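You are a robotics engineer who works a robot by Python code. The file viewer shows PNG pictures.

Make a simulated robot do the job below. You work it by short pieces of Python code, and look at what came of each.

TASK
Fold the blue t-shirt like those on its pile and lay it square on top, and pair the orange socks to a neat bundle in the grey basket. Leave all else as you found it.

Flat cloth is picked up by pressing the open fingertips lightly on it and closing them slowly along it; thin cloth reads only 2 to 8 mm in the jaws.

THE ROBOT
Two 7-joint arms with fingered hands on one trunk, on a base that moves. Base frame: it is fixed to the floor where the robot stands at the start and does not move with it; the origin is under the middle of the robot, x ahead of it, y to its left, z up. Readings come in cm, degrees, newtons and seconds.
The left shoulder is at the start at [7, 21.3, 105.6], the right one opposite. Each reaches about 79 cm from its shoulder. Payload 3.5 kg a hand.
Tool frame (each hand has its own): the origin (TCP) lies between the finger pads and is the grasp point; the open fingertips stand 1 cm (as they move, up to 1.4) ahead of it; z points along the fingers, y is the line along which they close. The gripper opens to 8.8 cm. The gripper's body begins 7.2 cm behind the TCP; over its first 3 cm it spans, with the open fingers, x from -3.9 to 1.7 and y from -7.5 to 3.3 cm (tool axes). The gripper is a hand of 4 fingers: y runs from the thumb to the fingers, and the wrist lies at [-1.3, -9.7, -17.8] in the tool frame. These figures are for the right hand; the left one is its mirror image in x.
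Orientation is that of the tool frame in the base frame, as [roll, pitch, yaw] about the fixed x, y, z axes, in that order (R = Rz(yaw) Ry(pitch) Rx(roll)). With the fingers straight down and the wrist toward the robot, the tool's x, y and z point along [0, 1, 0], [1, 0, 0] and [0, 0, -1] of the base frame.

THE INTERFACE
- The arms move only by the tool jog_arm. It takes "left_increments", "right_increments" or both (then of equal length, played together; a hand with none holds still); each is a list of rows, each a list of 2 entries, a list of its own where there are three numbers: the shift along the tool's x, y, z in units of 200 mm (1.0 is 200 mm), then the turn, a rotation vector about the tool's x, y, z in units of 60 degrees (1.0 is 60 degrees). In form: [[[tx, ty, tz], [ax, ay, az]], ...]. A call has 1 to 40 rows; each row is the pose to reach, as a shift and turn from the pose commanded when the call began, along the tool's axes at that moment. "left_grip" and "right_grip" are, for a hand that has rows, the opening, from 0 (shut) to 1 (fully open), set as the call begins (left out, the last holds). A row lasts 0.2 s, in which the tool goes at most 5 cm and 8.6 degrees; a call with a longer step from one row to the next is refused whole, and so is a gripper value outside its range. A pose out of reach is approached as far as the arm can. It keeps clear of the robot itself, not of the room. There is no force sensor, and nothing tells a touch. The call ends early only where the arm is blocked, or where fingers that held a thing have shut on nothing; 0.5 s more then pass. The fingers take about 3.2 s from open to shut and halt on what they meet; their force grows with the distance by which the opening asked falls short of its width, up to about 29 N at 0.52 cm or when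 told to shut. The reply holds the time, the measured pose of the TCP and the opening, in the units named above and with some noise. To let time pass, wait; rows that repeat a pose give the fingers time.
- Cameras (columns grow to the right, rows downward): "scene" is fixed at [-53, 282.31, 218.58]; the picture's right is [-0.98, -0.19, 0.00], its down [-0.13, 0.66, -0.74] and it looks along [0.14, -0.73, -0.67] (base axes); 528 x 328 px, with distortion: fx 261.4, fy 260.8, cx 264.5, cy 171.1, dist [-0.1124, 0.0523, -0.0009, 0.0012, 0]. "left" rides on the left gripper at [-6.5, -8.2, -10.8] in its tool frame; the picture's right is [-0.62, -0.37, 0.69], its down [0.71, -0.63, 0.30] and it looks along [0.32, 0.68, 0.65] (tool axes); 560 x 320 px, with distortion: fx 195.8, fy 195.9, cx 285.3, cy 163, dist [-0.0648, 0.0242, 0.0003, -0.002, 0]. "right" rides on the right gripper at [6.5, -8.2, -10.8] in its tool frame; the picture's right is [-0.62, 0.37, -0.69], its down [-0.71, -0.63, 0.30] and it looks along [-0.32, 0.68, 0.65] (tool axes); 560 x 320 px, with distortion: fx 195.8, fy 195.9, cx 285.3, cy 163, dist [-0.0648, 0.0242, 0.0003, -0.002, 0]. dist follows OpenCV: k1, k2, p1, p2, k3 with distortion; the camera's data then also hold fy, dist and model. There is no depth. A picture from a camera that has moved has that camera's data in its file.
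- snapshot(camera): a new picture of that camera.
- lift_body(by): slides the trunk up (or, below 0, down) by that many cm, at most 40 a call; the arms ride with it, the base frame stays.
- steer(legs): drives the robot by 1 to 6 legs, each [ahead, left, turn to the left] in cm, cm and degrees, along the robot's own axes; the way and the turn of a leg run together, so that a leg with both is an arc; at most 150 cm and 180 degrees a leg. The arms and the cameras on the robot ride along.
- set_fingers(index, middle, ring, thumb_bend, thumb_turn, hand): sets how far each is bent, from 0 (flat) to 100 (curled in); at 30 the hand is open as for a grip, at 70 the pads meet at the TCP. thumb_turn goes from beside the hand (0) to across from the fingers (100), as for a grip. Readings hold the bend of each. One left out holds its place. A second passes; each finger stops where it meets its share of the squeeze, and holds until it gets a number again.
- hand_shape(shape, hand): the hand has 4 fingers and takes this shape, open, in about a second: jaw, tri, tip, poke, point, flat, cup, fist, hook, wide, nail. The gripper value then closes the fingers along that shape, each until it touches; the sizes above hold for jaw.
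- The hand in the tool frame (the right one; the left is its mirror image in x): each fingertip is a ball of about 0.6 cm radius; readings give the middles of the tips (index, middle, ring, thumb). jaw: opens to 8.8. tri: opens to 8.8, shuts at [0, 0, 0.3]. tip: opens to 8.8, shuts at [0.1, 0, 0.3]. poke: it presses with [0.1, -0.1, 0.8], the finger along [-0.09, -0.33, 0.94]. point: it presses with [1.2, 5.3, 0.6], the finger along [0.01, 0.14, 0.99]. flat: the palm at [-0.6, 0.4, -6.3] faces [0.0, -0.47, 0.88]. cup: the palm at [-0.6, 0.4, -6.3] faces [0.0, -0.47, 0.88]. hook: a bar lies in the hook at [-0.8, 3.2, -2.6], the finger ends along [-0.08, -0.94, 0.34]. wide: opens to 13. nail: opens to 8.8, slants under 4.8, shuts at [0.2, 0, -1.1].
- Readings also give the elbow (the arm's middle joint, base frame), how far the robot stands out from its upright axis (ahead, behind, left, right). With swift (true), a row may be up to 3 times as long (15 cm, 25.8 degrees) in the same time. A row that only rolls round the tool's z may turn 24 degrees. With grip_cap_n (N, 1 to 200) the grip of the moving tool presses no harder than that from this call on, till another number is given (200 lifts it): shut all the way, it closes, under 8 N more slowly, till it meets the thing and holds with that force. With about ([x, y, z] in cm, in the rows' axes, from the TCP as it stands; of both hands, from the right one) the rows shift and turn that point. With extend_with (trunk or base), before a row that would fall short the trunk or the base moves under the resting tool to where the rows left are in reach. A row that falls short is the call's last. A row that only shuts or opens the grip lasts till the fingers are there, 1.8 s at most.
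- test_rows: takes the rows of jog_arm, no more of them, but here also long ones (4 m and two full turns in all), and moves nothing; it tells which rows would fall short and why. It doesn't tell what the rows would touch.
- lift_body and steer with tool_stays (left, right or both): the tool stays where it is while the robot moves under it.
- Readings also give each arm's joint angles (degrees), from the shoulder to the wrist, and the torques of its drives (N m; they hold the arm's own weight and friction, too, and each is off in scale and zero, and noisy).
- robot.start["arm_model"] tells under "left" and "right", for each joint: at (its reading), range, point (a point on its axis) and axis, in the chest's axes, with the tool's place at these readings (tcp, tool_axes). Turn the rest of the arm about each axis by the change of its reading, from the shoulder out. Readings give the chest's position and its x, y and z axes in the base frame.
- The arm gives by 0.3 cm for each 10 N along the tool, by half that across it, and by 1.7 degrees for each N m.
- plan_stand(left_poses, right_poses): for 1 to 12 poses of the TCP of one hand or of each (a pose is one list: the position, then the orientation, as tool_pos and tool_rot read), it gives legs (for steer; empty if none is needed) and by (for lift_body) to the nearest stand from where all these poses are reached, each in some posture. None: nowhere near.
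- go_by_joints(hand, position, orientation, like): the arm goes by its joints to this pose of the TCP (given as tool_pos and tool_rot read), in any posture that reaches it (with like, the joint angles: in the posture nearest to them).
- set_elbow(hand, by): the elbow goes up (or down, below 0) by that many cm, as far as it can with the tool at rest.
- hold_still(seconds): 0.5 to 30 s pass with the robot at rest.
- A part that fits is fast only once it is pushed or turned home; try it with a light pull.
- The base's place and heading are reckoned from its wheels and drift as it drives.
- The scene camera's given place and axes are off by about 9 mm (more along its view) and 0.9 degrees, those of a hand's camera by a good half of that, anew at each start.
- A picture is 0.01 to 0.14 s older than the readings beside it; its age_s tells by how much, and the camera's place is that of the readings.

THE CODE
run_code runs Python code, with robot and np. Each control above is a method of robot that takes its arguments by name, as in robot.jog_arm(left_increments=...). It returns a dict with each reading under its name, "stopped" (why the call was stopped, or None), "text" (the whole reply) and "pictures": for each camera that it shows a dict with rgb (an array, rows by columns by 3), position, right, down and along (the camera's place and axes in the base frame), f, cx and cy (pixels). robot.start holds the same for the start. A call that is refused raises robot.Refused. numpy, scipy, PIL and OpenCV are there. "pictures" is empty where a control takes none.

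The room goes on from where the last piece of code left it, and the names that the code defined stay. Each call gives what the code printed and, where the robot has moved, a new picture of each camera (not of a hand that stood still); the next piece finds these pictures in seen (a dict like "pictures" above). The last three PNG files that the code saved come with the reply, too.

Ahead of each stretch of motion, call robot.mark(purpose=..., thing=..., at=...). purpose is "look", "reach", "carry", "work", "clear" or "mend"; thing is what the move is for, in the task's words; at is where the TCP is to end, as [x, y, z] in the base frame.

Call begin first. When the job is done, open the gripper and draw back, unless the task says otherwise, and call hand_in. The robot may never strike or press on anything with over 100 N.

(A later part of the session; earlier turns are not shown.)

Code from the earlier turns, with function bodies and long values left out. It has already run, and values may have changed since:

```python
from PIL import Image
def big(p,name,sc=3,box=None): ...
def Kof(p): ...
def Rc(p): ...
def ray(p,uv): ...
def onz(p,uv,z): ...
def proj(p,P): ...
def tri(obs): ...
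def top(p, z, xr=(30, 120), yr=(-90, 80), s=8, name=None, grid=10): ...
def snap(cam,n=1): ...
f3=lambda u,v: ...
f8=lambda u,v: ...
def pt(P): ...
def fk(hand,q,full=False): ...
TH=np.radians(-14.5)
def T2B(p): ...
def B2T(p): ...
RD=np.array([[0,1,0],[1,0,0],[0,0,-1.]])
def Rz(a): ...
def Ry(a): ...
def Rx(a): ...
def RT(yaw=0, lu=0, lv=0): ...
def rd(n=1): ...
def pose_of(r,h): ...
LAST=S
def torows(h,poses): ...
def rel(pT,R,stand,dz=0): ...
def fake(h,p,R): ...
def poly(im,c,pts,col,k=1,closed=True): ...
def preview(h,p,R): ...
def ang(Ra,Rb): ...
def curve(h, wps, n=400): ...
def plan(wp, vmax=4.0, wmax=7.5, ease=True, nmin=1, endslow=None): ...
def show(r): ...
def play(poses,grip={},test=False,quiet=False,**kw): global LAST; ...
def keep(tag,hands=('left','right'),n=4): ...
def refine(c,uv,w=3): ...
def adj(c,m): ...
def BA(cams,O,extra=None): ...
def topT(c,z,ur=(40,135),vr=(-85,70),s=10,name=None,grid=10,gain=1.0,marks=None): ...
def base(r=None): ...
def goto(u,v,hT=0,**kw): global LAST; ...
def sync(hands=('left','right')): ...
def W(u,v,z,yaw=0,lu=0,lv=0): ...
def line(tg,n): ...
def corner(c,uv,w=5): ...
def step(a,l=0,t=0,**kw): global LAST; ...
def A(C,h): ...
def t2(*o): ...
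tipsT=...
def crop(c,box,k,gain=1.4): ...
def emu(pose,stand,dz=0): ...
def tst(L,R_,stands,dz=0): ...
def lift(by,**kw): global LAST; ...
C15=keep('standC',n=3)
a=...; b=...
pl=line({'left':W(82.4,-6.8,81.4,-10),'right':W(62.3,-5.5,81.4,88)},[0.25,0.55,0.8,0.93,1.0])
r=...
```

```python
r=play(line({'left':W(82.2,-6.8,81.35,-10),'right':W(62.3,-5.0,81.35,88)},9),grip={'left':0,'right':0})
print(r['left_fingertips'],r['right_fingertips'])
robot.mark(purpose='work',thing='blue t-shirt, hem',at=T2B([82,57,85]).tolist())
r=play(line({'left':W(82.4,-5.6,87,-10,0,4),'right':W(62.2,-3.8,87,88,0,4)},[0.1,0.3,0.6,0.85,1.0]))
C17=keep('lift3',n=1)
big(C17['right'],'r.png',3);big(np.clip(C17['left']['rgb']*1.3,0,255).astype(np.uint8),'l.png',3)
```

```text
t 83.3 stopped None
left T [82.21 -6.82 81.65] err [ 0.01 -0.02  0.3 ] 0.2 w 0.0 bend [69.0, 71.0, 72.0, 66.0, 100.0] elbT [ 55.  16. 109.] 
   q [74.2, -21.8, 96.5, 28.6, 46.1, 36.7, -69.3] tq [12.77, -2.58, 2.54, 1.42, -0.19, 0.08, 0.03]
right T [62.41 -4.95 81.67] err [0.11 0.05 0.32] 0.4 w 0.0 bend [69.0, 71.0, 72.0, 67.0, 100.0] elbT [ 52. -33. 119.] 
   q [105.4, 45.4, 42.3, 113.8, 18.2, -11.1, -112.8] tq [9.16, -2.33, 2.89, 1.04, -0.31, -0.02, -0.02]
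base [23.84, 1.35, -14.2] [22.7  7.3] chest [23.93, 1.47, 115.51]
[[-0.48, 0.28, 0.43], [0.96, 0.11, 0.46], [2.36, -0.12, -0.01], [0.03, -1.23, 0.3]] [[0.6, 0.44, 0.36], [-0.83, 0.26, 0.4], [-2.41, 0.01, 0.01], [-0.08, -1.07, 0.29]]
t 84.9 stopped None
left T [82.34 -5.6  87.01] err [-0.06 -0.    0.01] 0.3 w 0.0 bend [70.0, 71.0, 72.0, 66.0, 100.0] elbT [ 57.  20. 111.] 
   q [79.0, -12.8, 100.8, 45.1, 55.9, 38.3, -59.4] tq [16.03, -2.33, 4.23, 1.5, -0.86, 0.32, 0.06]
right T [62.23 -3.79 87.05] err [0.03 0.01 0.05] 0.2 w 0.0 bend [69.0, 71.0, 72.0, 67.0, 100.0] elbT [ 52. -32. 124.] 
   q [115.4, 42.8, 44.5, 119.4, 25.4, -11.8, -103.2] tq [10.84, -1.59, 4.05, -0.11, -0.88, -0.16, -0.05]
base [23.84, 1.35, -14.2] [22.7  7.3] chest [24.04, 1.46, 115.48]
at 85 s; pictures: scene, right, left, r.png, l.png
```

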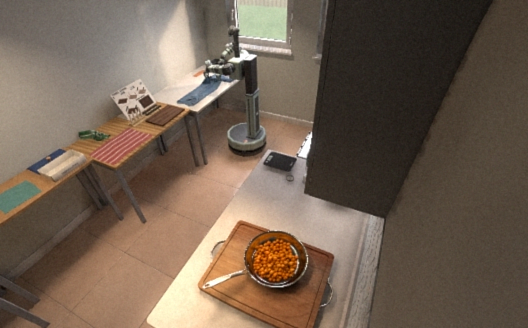

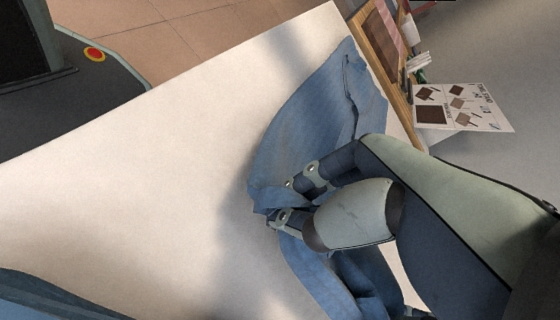

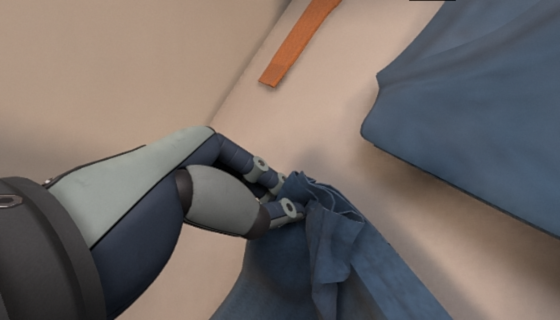

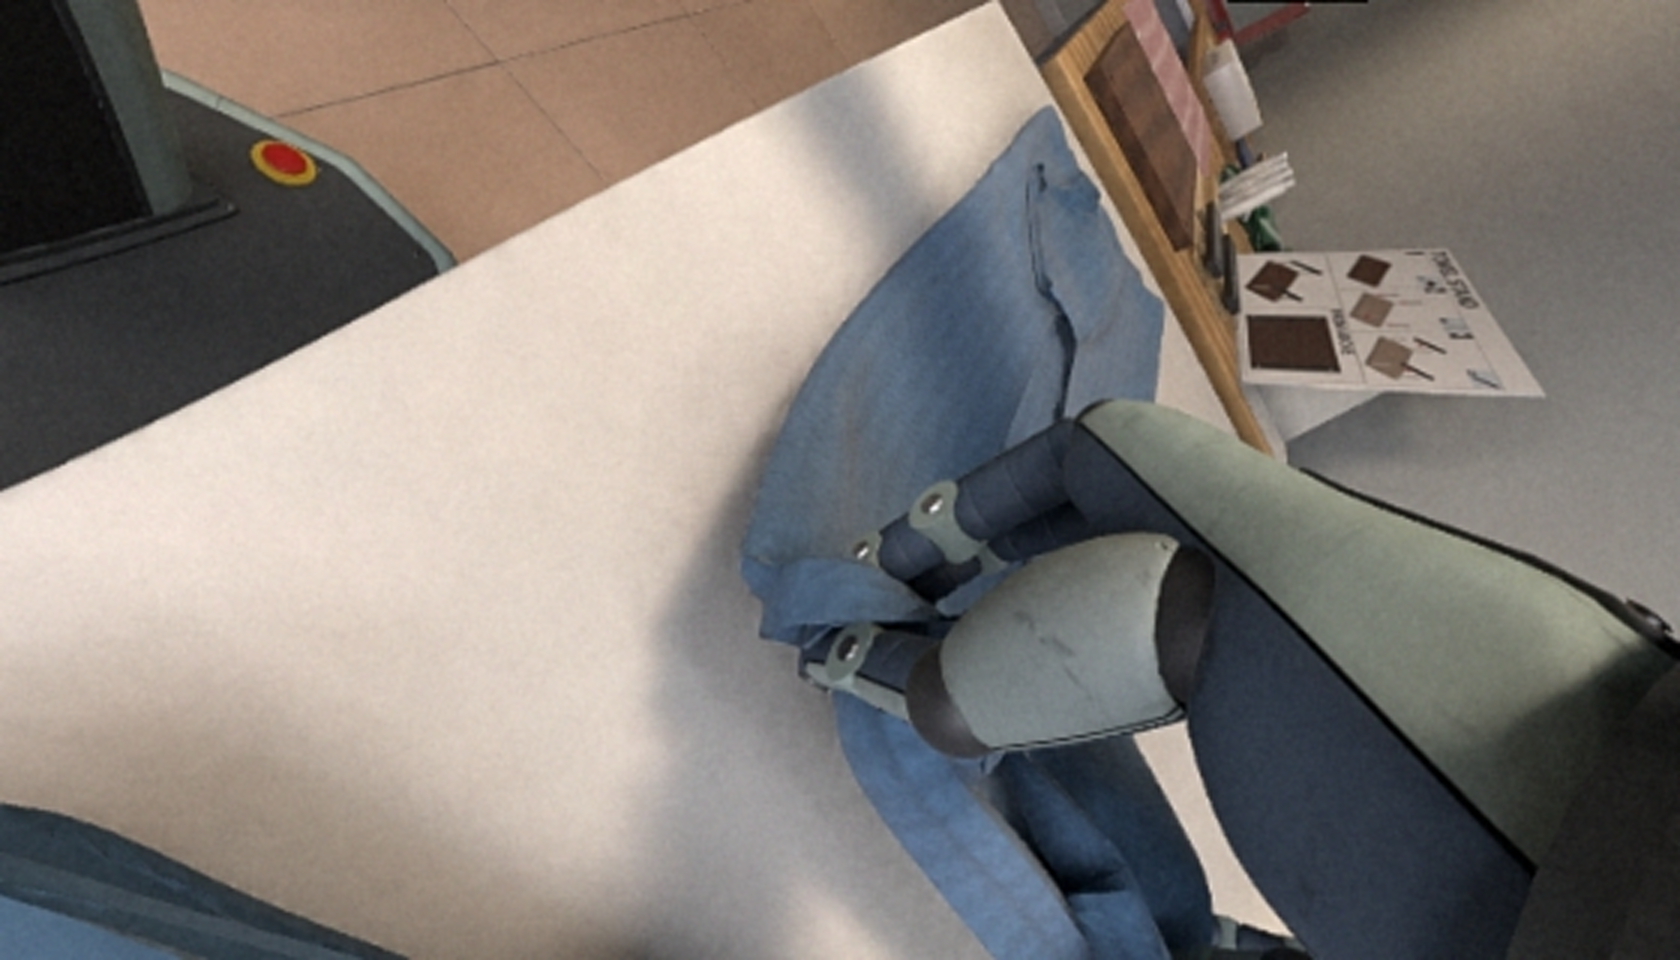

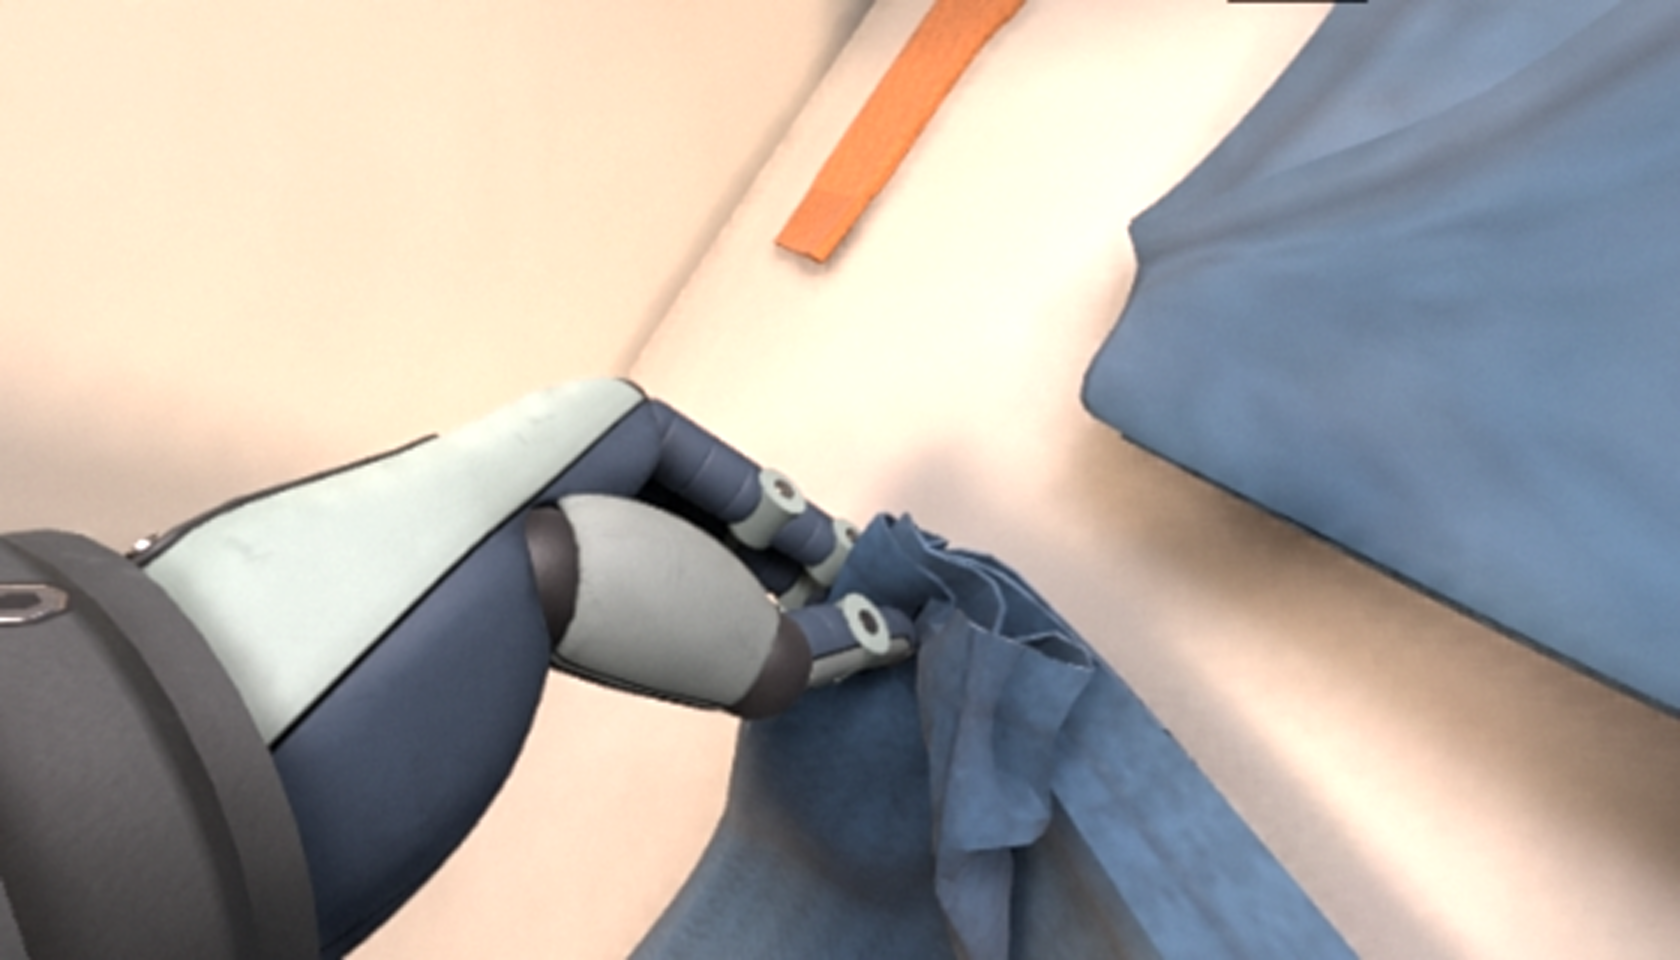

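```python
L1_=[W(82.7,-1,94,-10,0,11),W(83,6.5,100,-10,0,20)];R1_=[W(62.5,0.3,94,88,0,11),W(62.8,7.3,100,88,0,20)]
L2_=[W(83.2,49.5,92,-6,0,33),W(83.2,53,85.5,-3,0,42)];R2_=[W(63,49.5,92,88,0,33),W(63,53,85.5,88,0,42)]
s1=(22.7,7.3,0.3);s2=(22.7,7.3+37.5,0.3)
r=tst(L1_+L2_,R1_+R2_,[s1]*2+[s2]*2)
if 'every row' in r['text']:
    r=play(plan({'left':L1_,'right':R1_},vmax=3.2),quiet=True)
    r=step(0,37)
    C18=keep('mid3',n=1)
    big(C18['right'],'r.png',2);big(np.clip(C18['left']['rgb']*1.3,0,255).astype(np.uint8),'l.png',2)
    s8=snap('scene',3);big(s8,'s.png',10,(150,60,260,130))
```

```text
4 rows: every row is in reach
t 90.9 stopped None
left T [ 82.63  42.65 100.01] err [0. 0. 0.] 0.0 w 0.0 bend [70.0, 71.0, 72.0, 66.0, 100.0] elbT [ 58.  72. 113.] 
   q [81.3, 17.5, 119.0, 79.1, 69.9, 30.0, -49.0] tq [15.78, -0.16, 5.88, 1.56, -1.08, 0.25, 0.04]
right T [ 62.48  43.64 100.03] err [0. 0. 0.] 0.0 w 0.0 bend [70.0, 71.0, 72.0, 67.0, 100.0] elbT [ 52.  18. 134.] 
   q [130.9, 13.9, 61.1, 108.5, 41.4, -28.2, -75.1] tq [11.3, 0.86, 3.93, -2.75, -0.45, 0.0, -0.01]
base [32.0, 37.32, -14.3] [21.6 44.1] chest [32.92, 37.12, 115.66]
at 91 s; pictures: scene, right, left, r.png, l.png, s.png
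```

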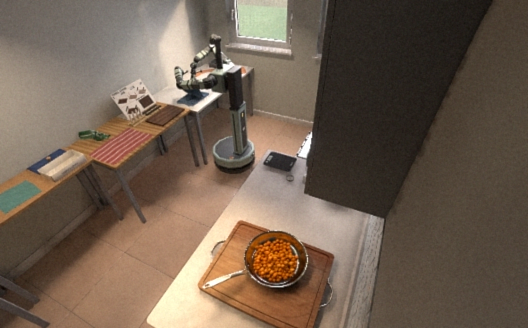

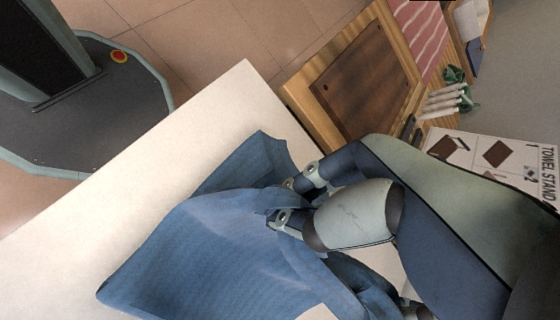

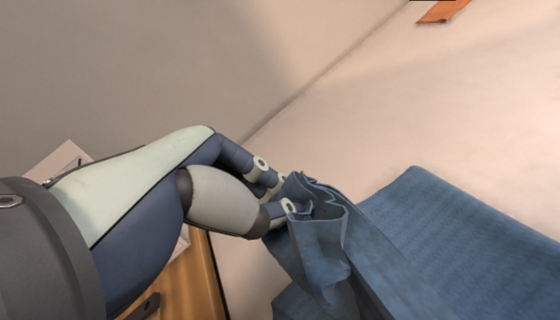

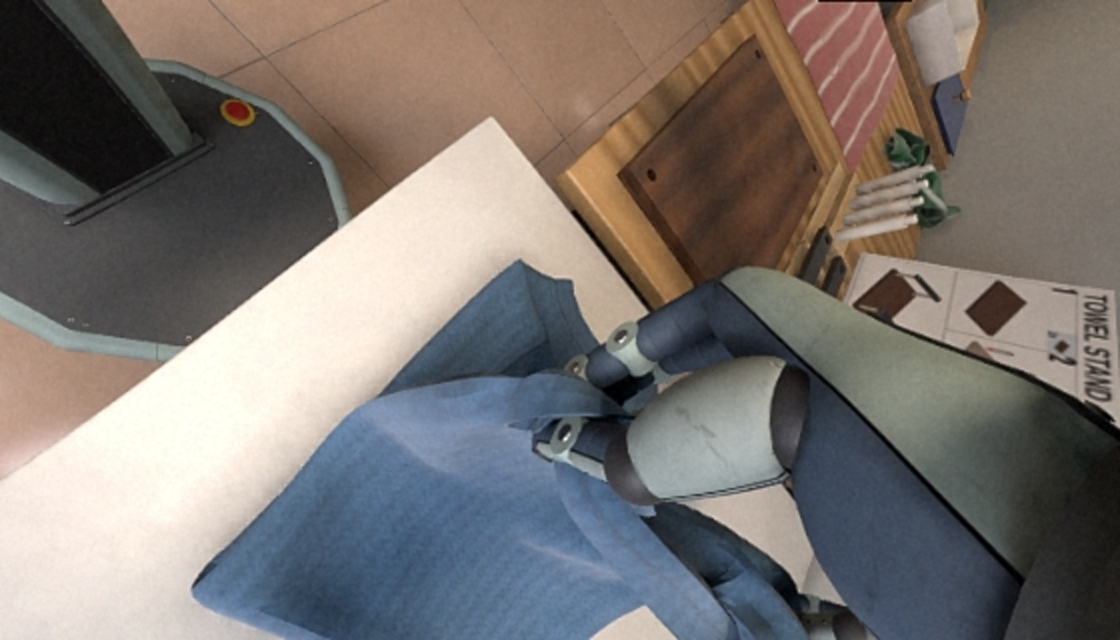

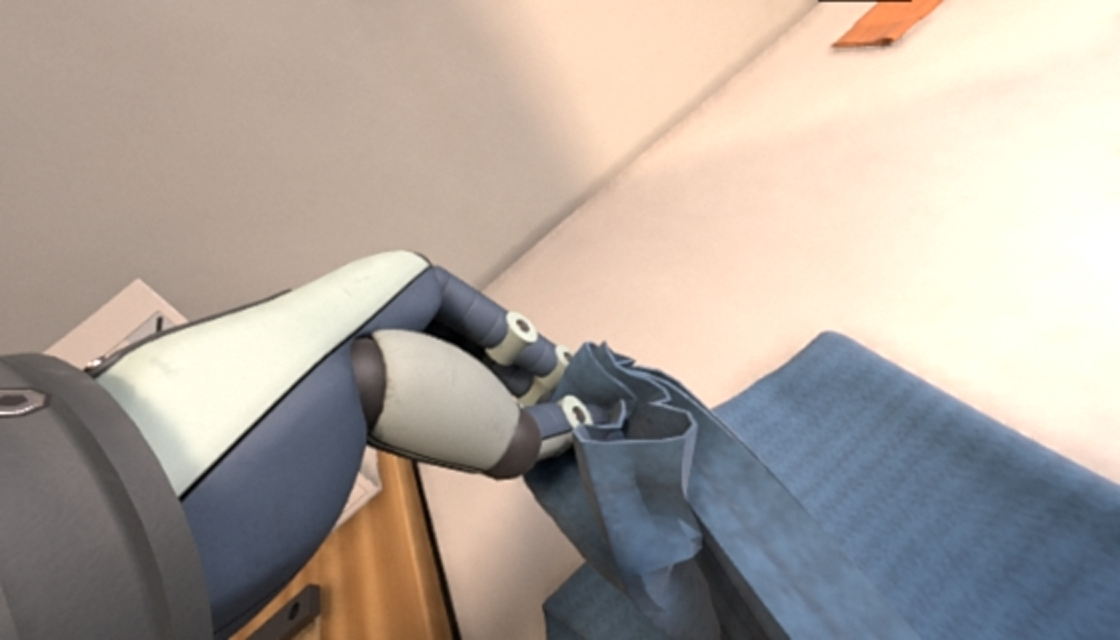

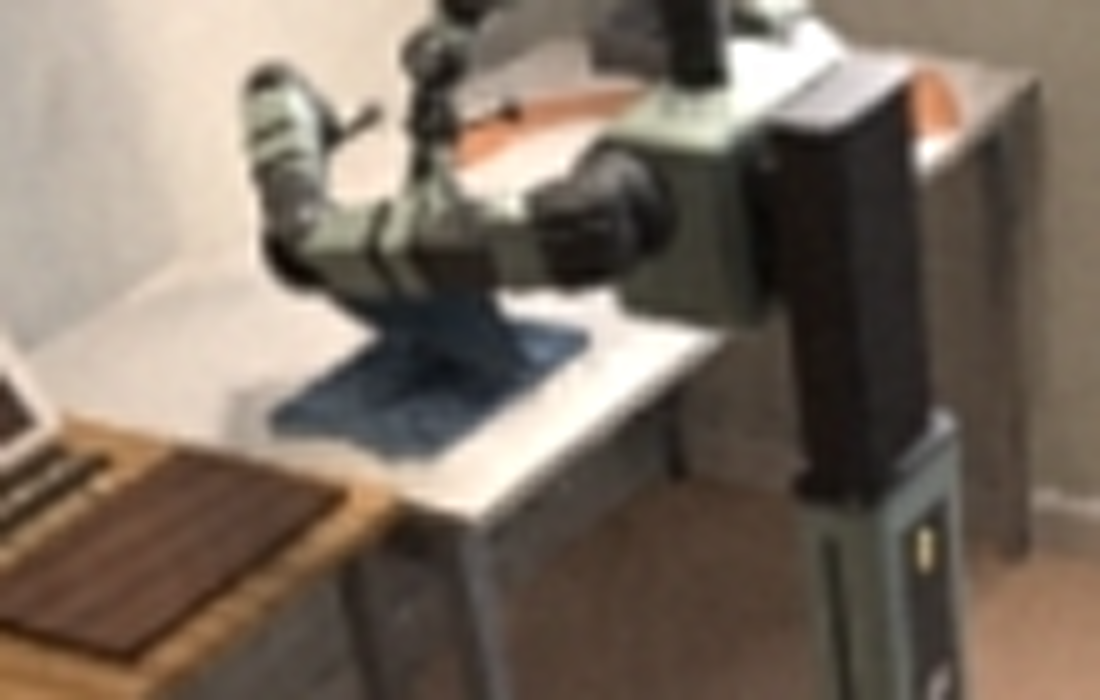

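```python
a=topT(A(C18,'left'),81.3,(45,100),(5,70),12,gain=1.2,grid=5);b=topT(A(C18,'right'),81.3,(45,100),(5,70),12,grid=5)
Image.fromarray(np.hstack([a,b])).save('s.png')
```

```text
at 91 s; pictures: s.png
```

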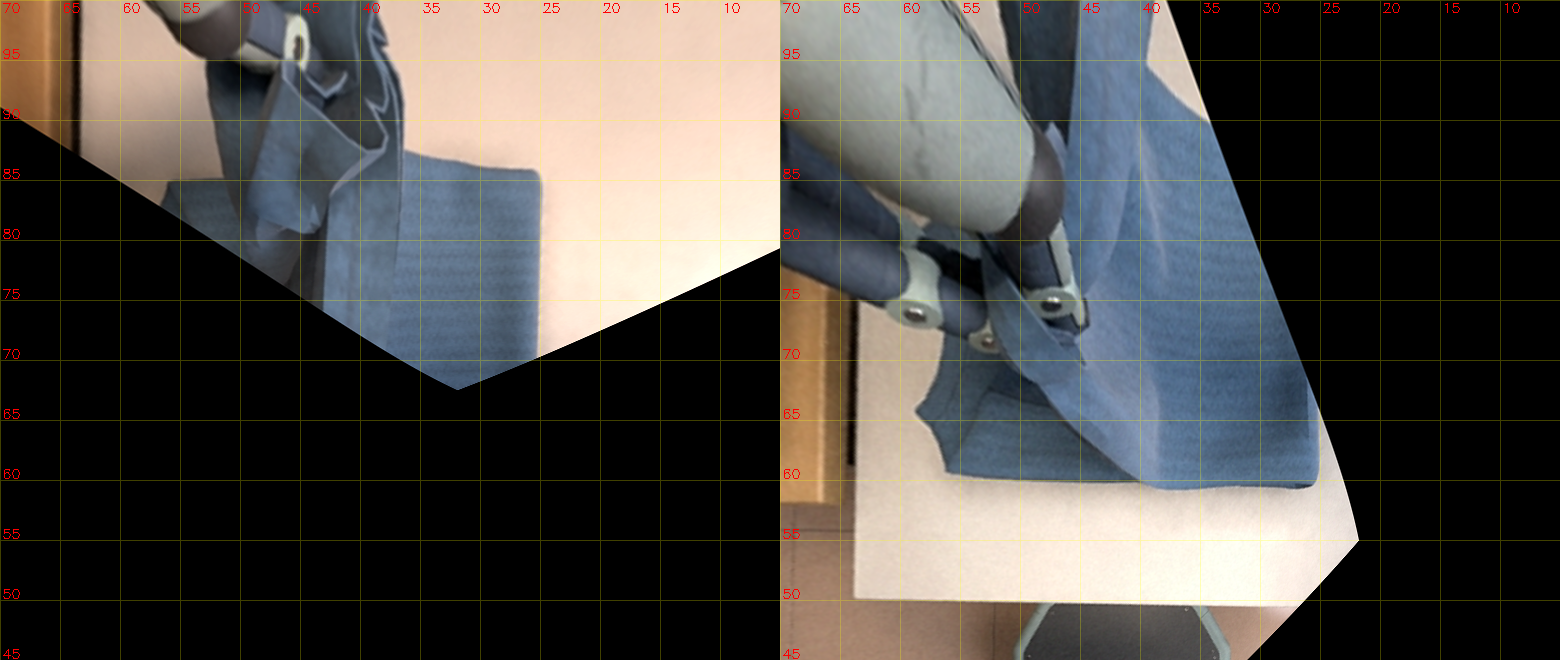

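```python
pl=plan({'left':[W(83,48,93,-7,0,31),W(83,53,85.2,-4,0,42)],'right':[W(62.7,48.5,93,88,0,31),W(62.8,53,85.0,88,0,42)]},vmax=2.6)
r=play(pl,test=True)
if 'every row' in r['text']:
    r=play(pl)
    C19=keep('fold3',n=1)
    a=topT(A(C19,'left'),81.5,(45,100),(5,70),12,gain=1.2,grid=5);b=topT(A(C19,'right'),81.5,(45,100),(5,70),12,grid=5)
    Image.fromarray(np.hstack([a,b])).save('s.png')
    big(C19['right'],'r.png',2);big(np.clip(C19['left']['rgb']*1.3,0,255).astype(np.uint8),'l.png',2)
```

```text
9 rows: every row is in reach
t 94.9 stopped None
left T [83.08 52.95 85.22] err [ 0.08 -0.05  0.02] 0.4 w 0.0 bend [69.0, 71.0, 72.0, 67.0, 100.0] elbT [ 50.  82. 101.] 
   q [52.0, 37.5, 123.0, 80.9, 36.2, 10.7, -65.8] tq [14.36, 3.3, 6.17, 2.85, -1.07, 0.07, 0.07]
right T [62.82 52.89 84.98] err [ 0.02 -0.11 -0.02] 0.5 w 0.0 bend [69.0, 71.0, 73.0, 67.0, 100.0] elbT [ 55.  37. 116.] 
   q [91.2, -23.1, 77.6, 56.0, 84.1, -5.6, -99.1] tq [12.79, -0.33, 3.68, -0.24, 0.14, -0.14, -0.02]
base [32.0, 37.33, -14.3] [21.6 44.2] chest [32.91, 37.24, 115.59]
at 96 s; pictures: scene, right, left, s.png, r.png, l.png
```

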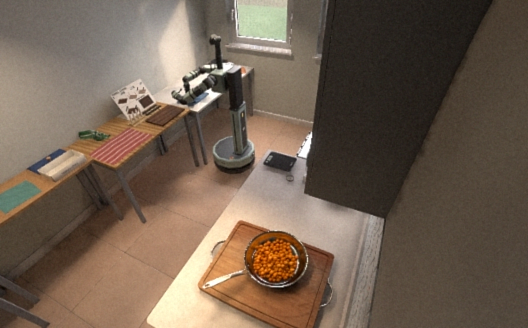

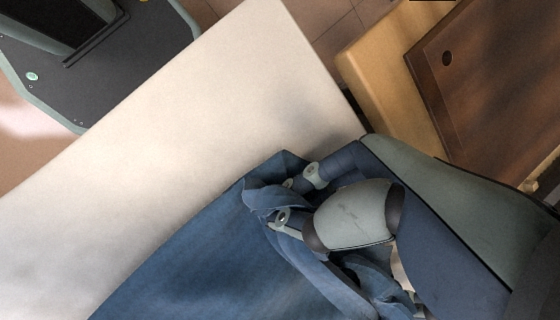

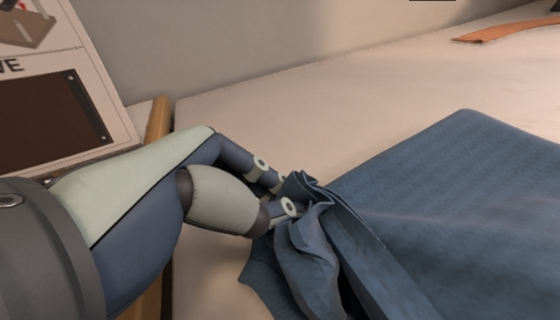

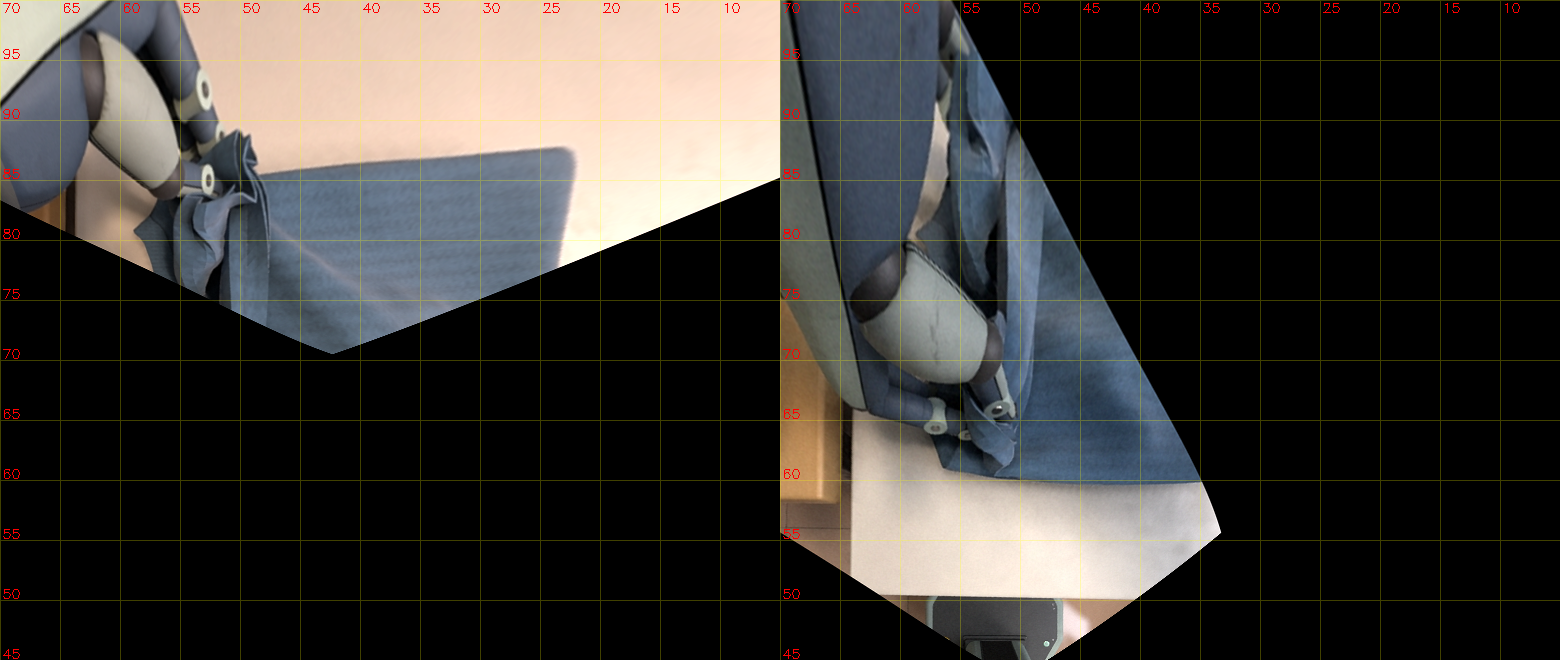

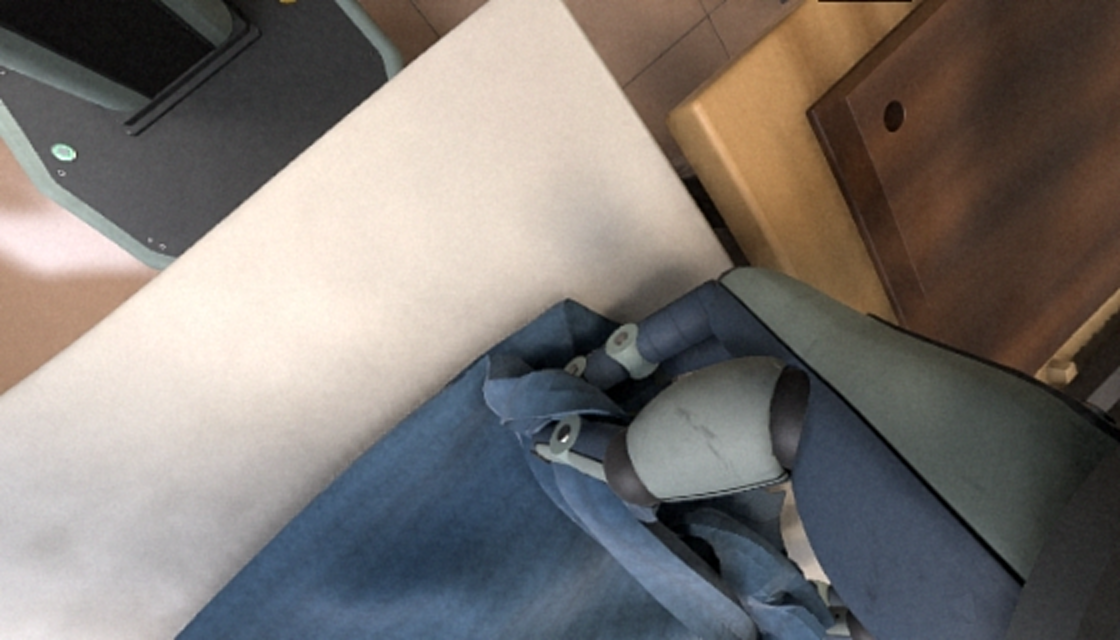

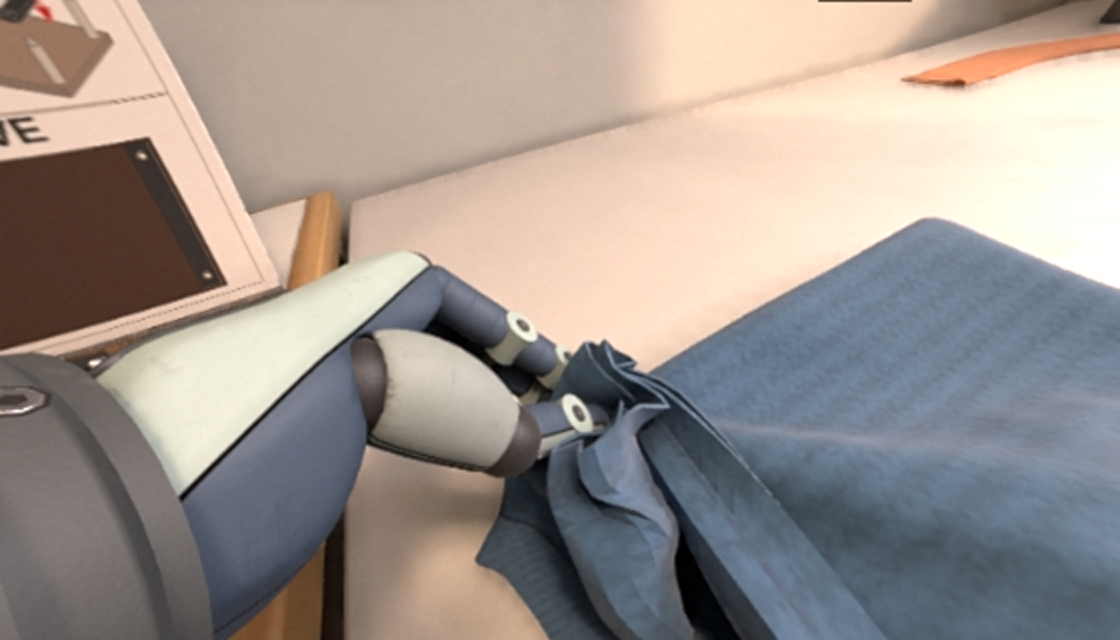

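```python
robot.mark(purpose='clear',thing='blue t-shirt, hem',at=T2B([80,48,97]).tolist())
pa=line({'left':W(83,53.6,84.7,-4,0,45),'right':W(62.8,53.6,84.9,88,0,36)},5)
pb={'left':[W(83,56.5,86.3,-4,0,38),W(83,55,92,-15,0,18),W(81,47,98,-45,0,0)],'right':[W(62.8,56.8,85.8,88,0,22),W(62.5,54.5,91.5,75,0,8),W(62,44,97,45,0,0)]}
r=play({h:pa[h]+pb[h] for h in pa},test=True)
if 'every row' in r['text']:
    r=play(pa,grip={'left':0.42,'right':0.42},quiet=True)
    r=play(plan(pb,vmax=3.2))
    C20=keep('aft3',n=2)
    a=topT(A(C20,'left'),82,(45,100),(5,70),12,gain=1.2,grid=5);b=topT(A(C20,'right'),82,(45,100),(5,70),12,grid=5)
    Image.fromarray(np.hstack([a,b])).save('s.png')
    big(C20['right'],'r.png',3);big(np.clip(C20['left']['rgb']*1.3,0,255).astype(np.uint8),'l.png',3)
```

```text
8 rows: every row is in reach
t 101.9 stopped None
left T [81.05 47.   97.99] err [ 0.05  0.   -0.01] 0.1 w 3.72 bend [53.0, 53.0, 53.0, 54.0, 100.0] elbT [ 57.  74. 115.] 
   q [85.5, 21.3, 112.0, 75.6, 71.2, 13.2, -87.6] tq [15.78, -0.26, 5.92, 0.92, -0.9, 0.08, 0.03]
right T [62.01 43.99 97.07] err [ 0.01 -0.01  0.07] 0.2 w 3.75 bend [53.0, 53.0, 53.0, 52.0, 100.0] elbT [ 56.  11. 122.] 
   q [101.5, 29.3, 90.5, 129.1, 67.0, 18.9, -36.2] tq [11.86, -0.7, 4.86, -0.54, -0.61, 0.4, -0.01]
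base [32.01, 37.33, -14.3] [21.6 44.2] chest [32.89, 37.09, 116.17]
at 102 s; pictures: scene, right, left, s.png, r.png, l.png
```

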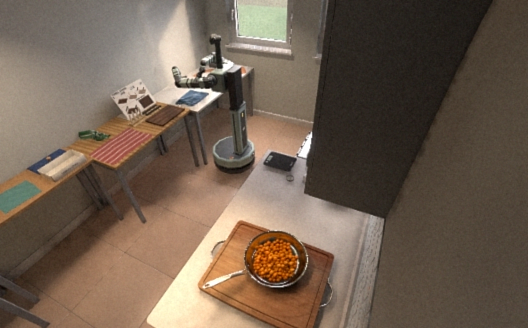

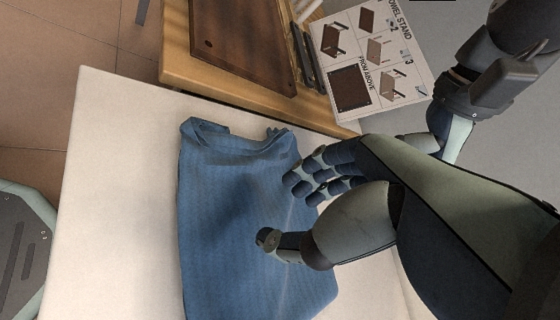

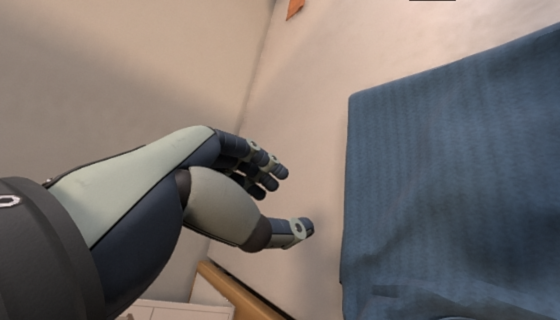

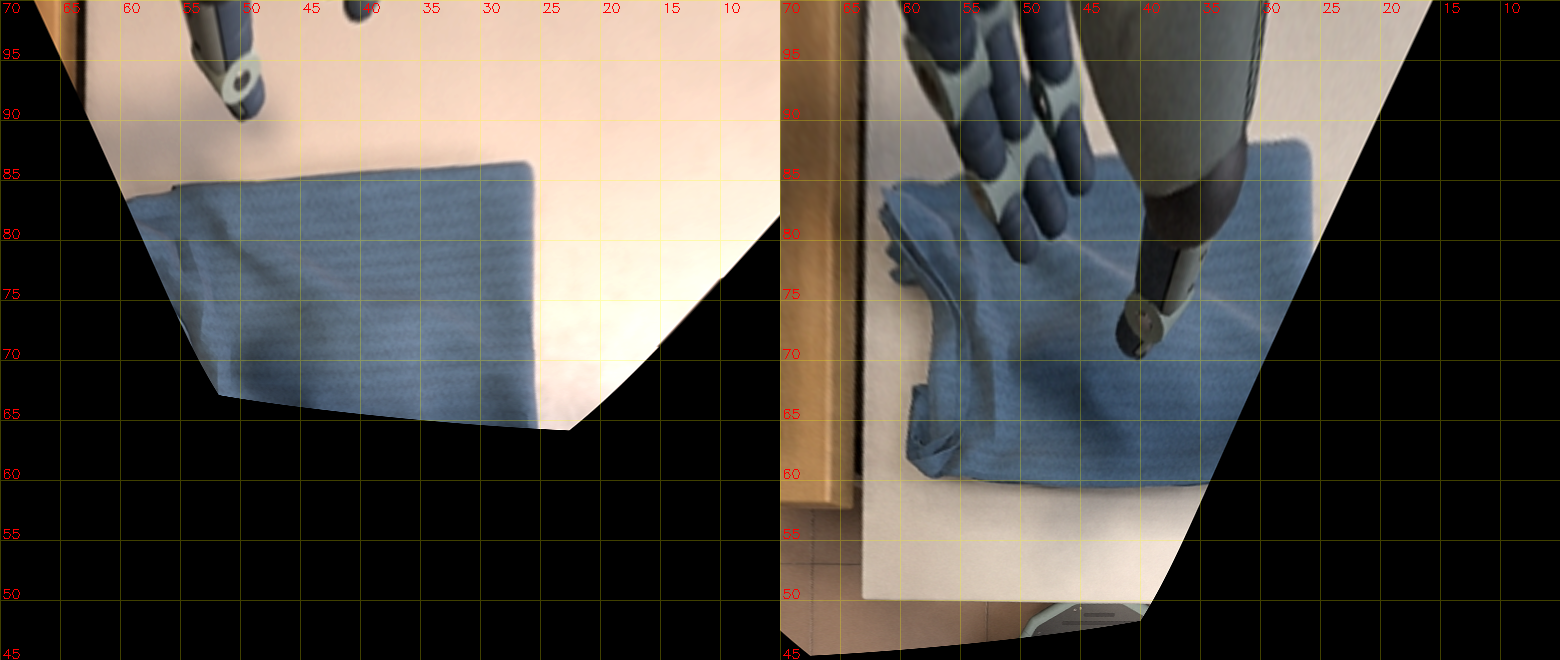

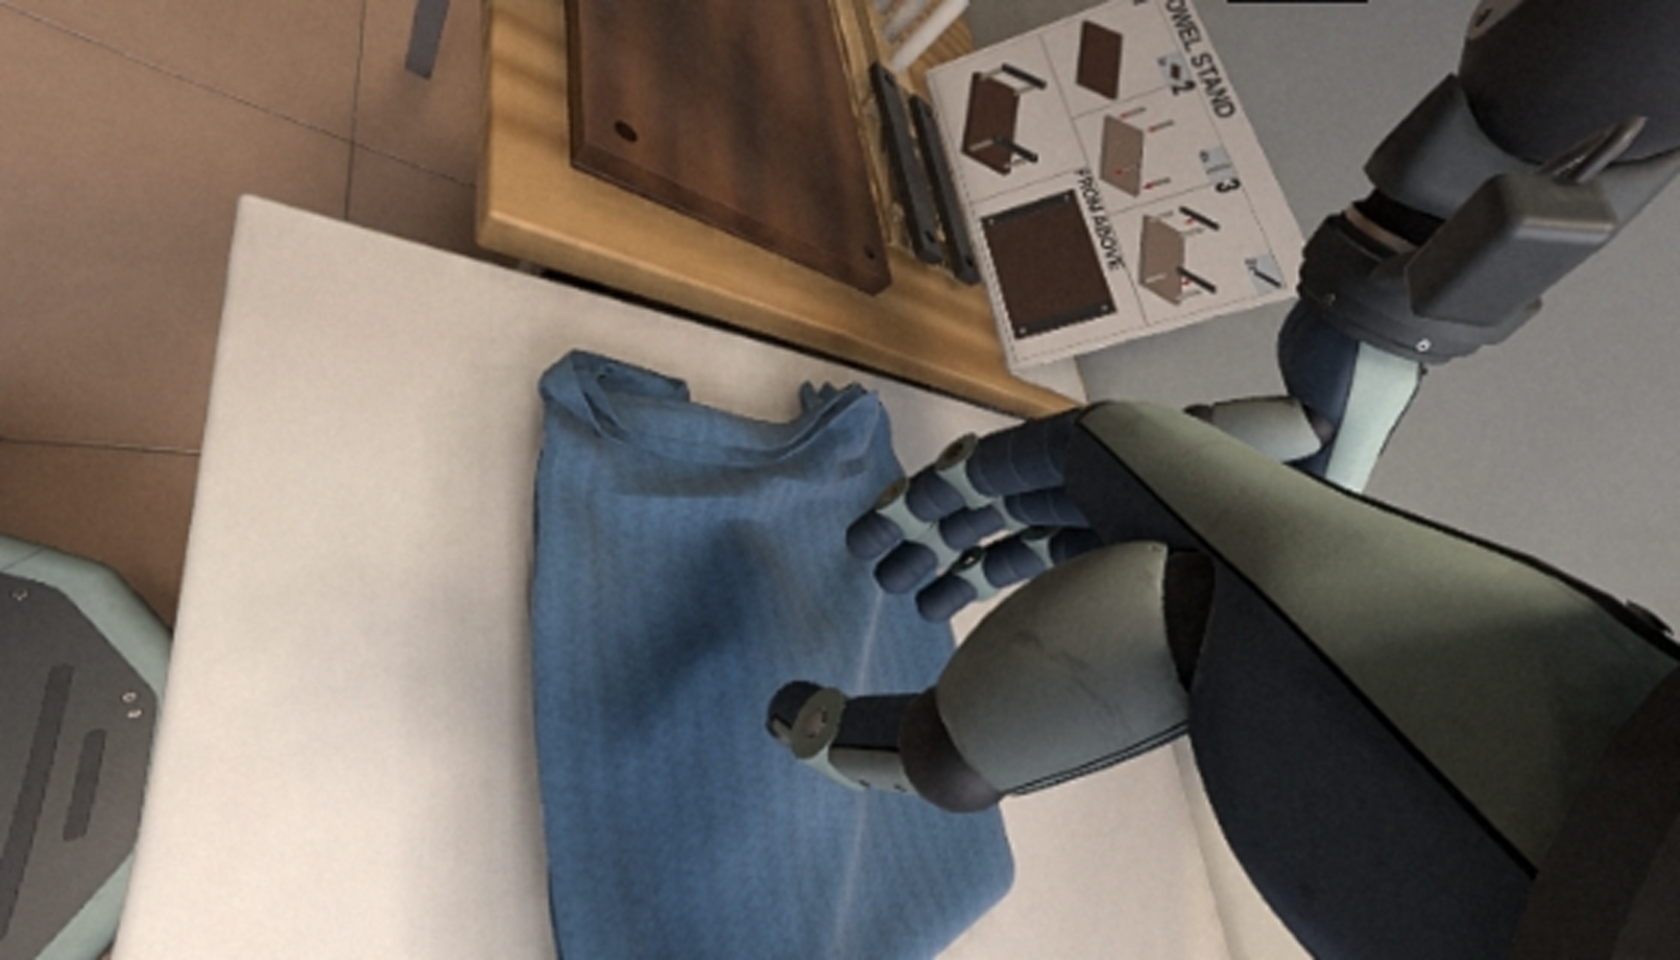

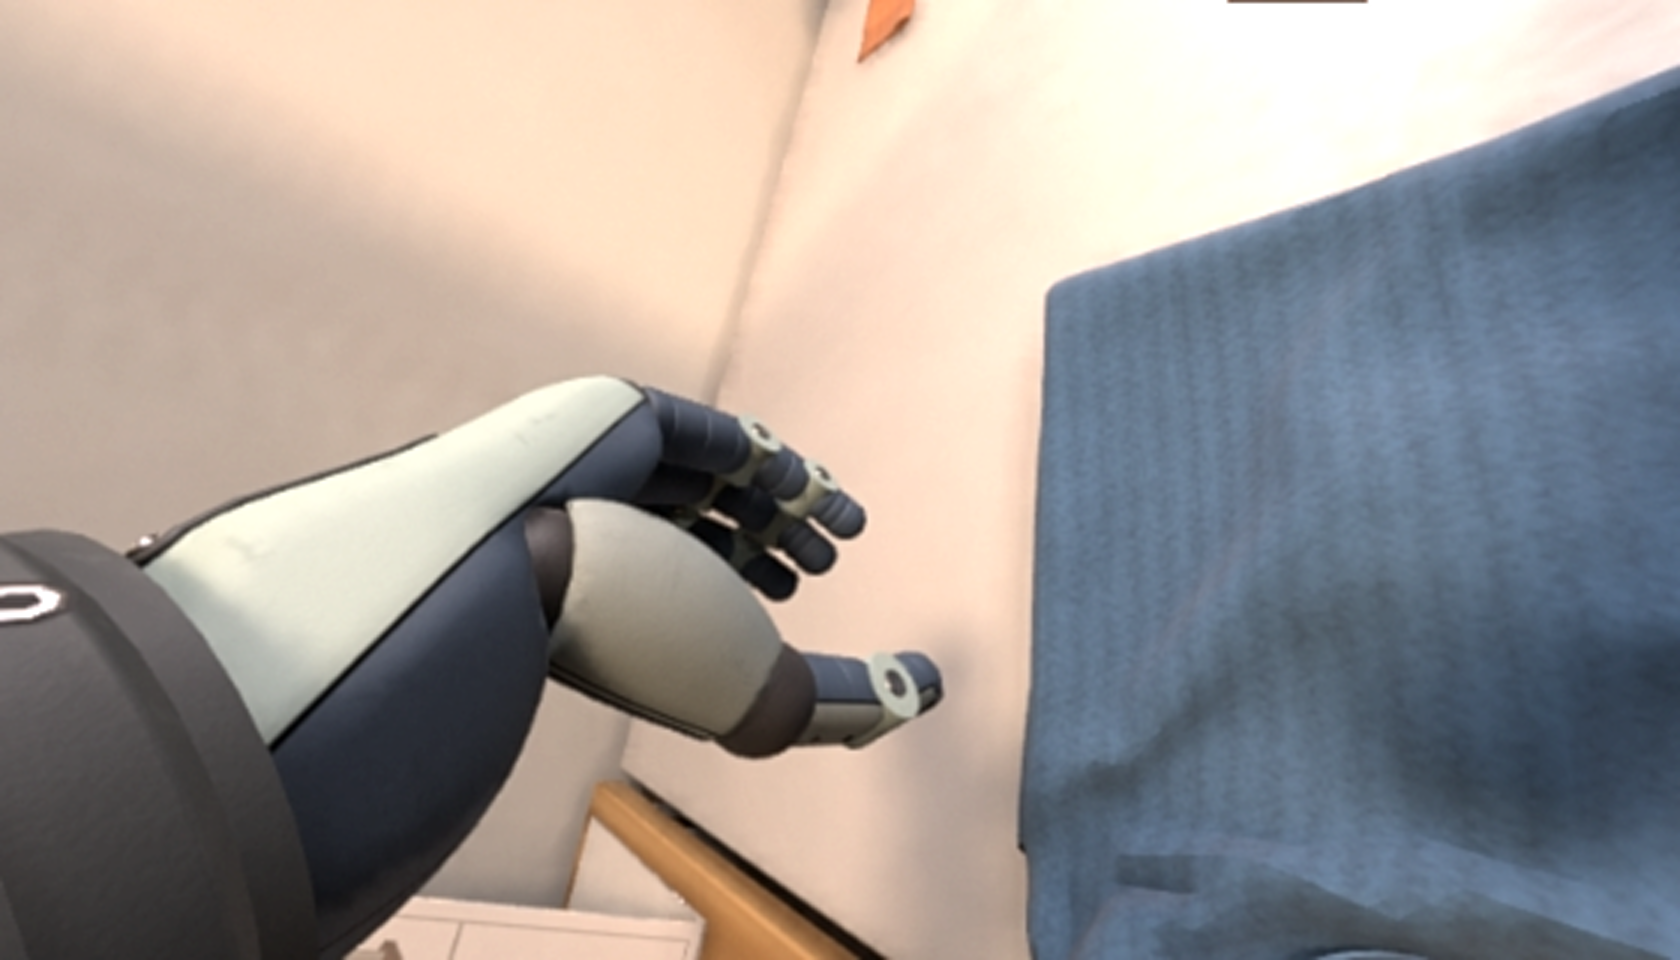

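```python
def pair(cu,cv,z,yaw,lean=0,half=10.4):
    # two hands on the fold; yaw as for RT; lean>0: wrists lean to the thumb side
    out=[]
    for sgn in (1,-1):
        d=Rz(yaw)@np.array([0,sgn*half,0.])
        out.append((T2B(np.array([cu,cv,z])+d),Rz(np.degrees(TH))@Rz(yaw)@Ry(-lean)@RD))
    return out
def tp(seq,stands,dz=0):
    ps=[pair(*s) for s in seq]
    return tst([p[0] for p in ps],[p[1] for p in ps],stands,dz)
for s1 in ((23,44,-35),(22,42,-25),(23,46,-45),(22,38,-30)):
    print(s1)
    s2=(12,-26.2,0)
    seq=[(72.9,34,94,-60),(72.9,27.3,86,-90),(72.9,27.3,81.5,-90),(72.9,26,95,-90,0),(72.9,24,108,-80,15),(74,18,119,-60,30)]
    tp(seq,[s1]*6)
```

```text
(23, 44, -35)
6 rows: right hand would fall short: row 1, 2, 3, 4, 5, 6 (row 1: the arm would meet the robot's body; short by 2.0 cm and 12.0 degrees; another posture of the arm reaches the last pose; with extend_with the robot looks for a place from which the rows are in reach)
(22, 42, -25)
6 rows: right hand would fall short: row 1, 2, 3, 4, 5, 6 (row 1: the arm would meet the robot's body; short by 0.7 cm and 7.0 degrees; another posture of the arm reaches the last pose; with extend_with the robot looks for a place from which the rows are in reach)
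(23, 46, -45)
6 rows: right hand would fall short: row 1, 2, 3, 4, 5, 6 (row 1: the arm would meet the robot's body; short by 4.3 cm and 14.0 degrees; the last pose is in reach with the trunk moved by -20.0 cm; with extend_with the robot looks for a place from which the rows are in reach)
(22, 38, -30)
6 rows: right hand would fall short: row 1, 2, 3, 4, 5, 6 (row 1: the arm would meet the robot's body; short by 3.5 cm and 20.0 degrees; no clear posture reaches the last pose from here; it does with the base 7.1 cm ahead and 7.1 to the left; it does with the tool turned by [10.0, 11.0, 0.0] degrees about the base axes; with extend_with the robot looks for a place from which the rows are in reach)
at 102 s; pictures: scene
```

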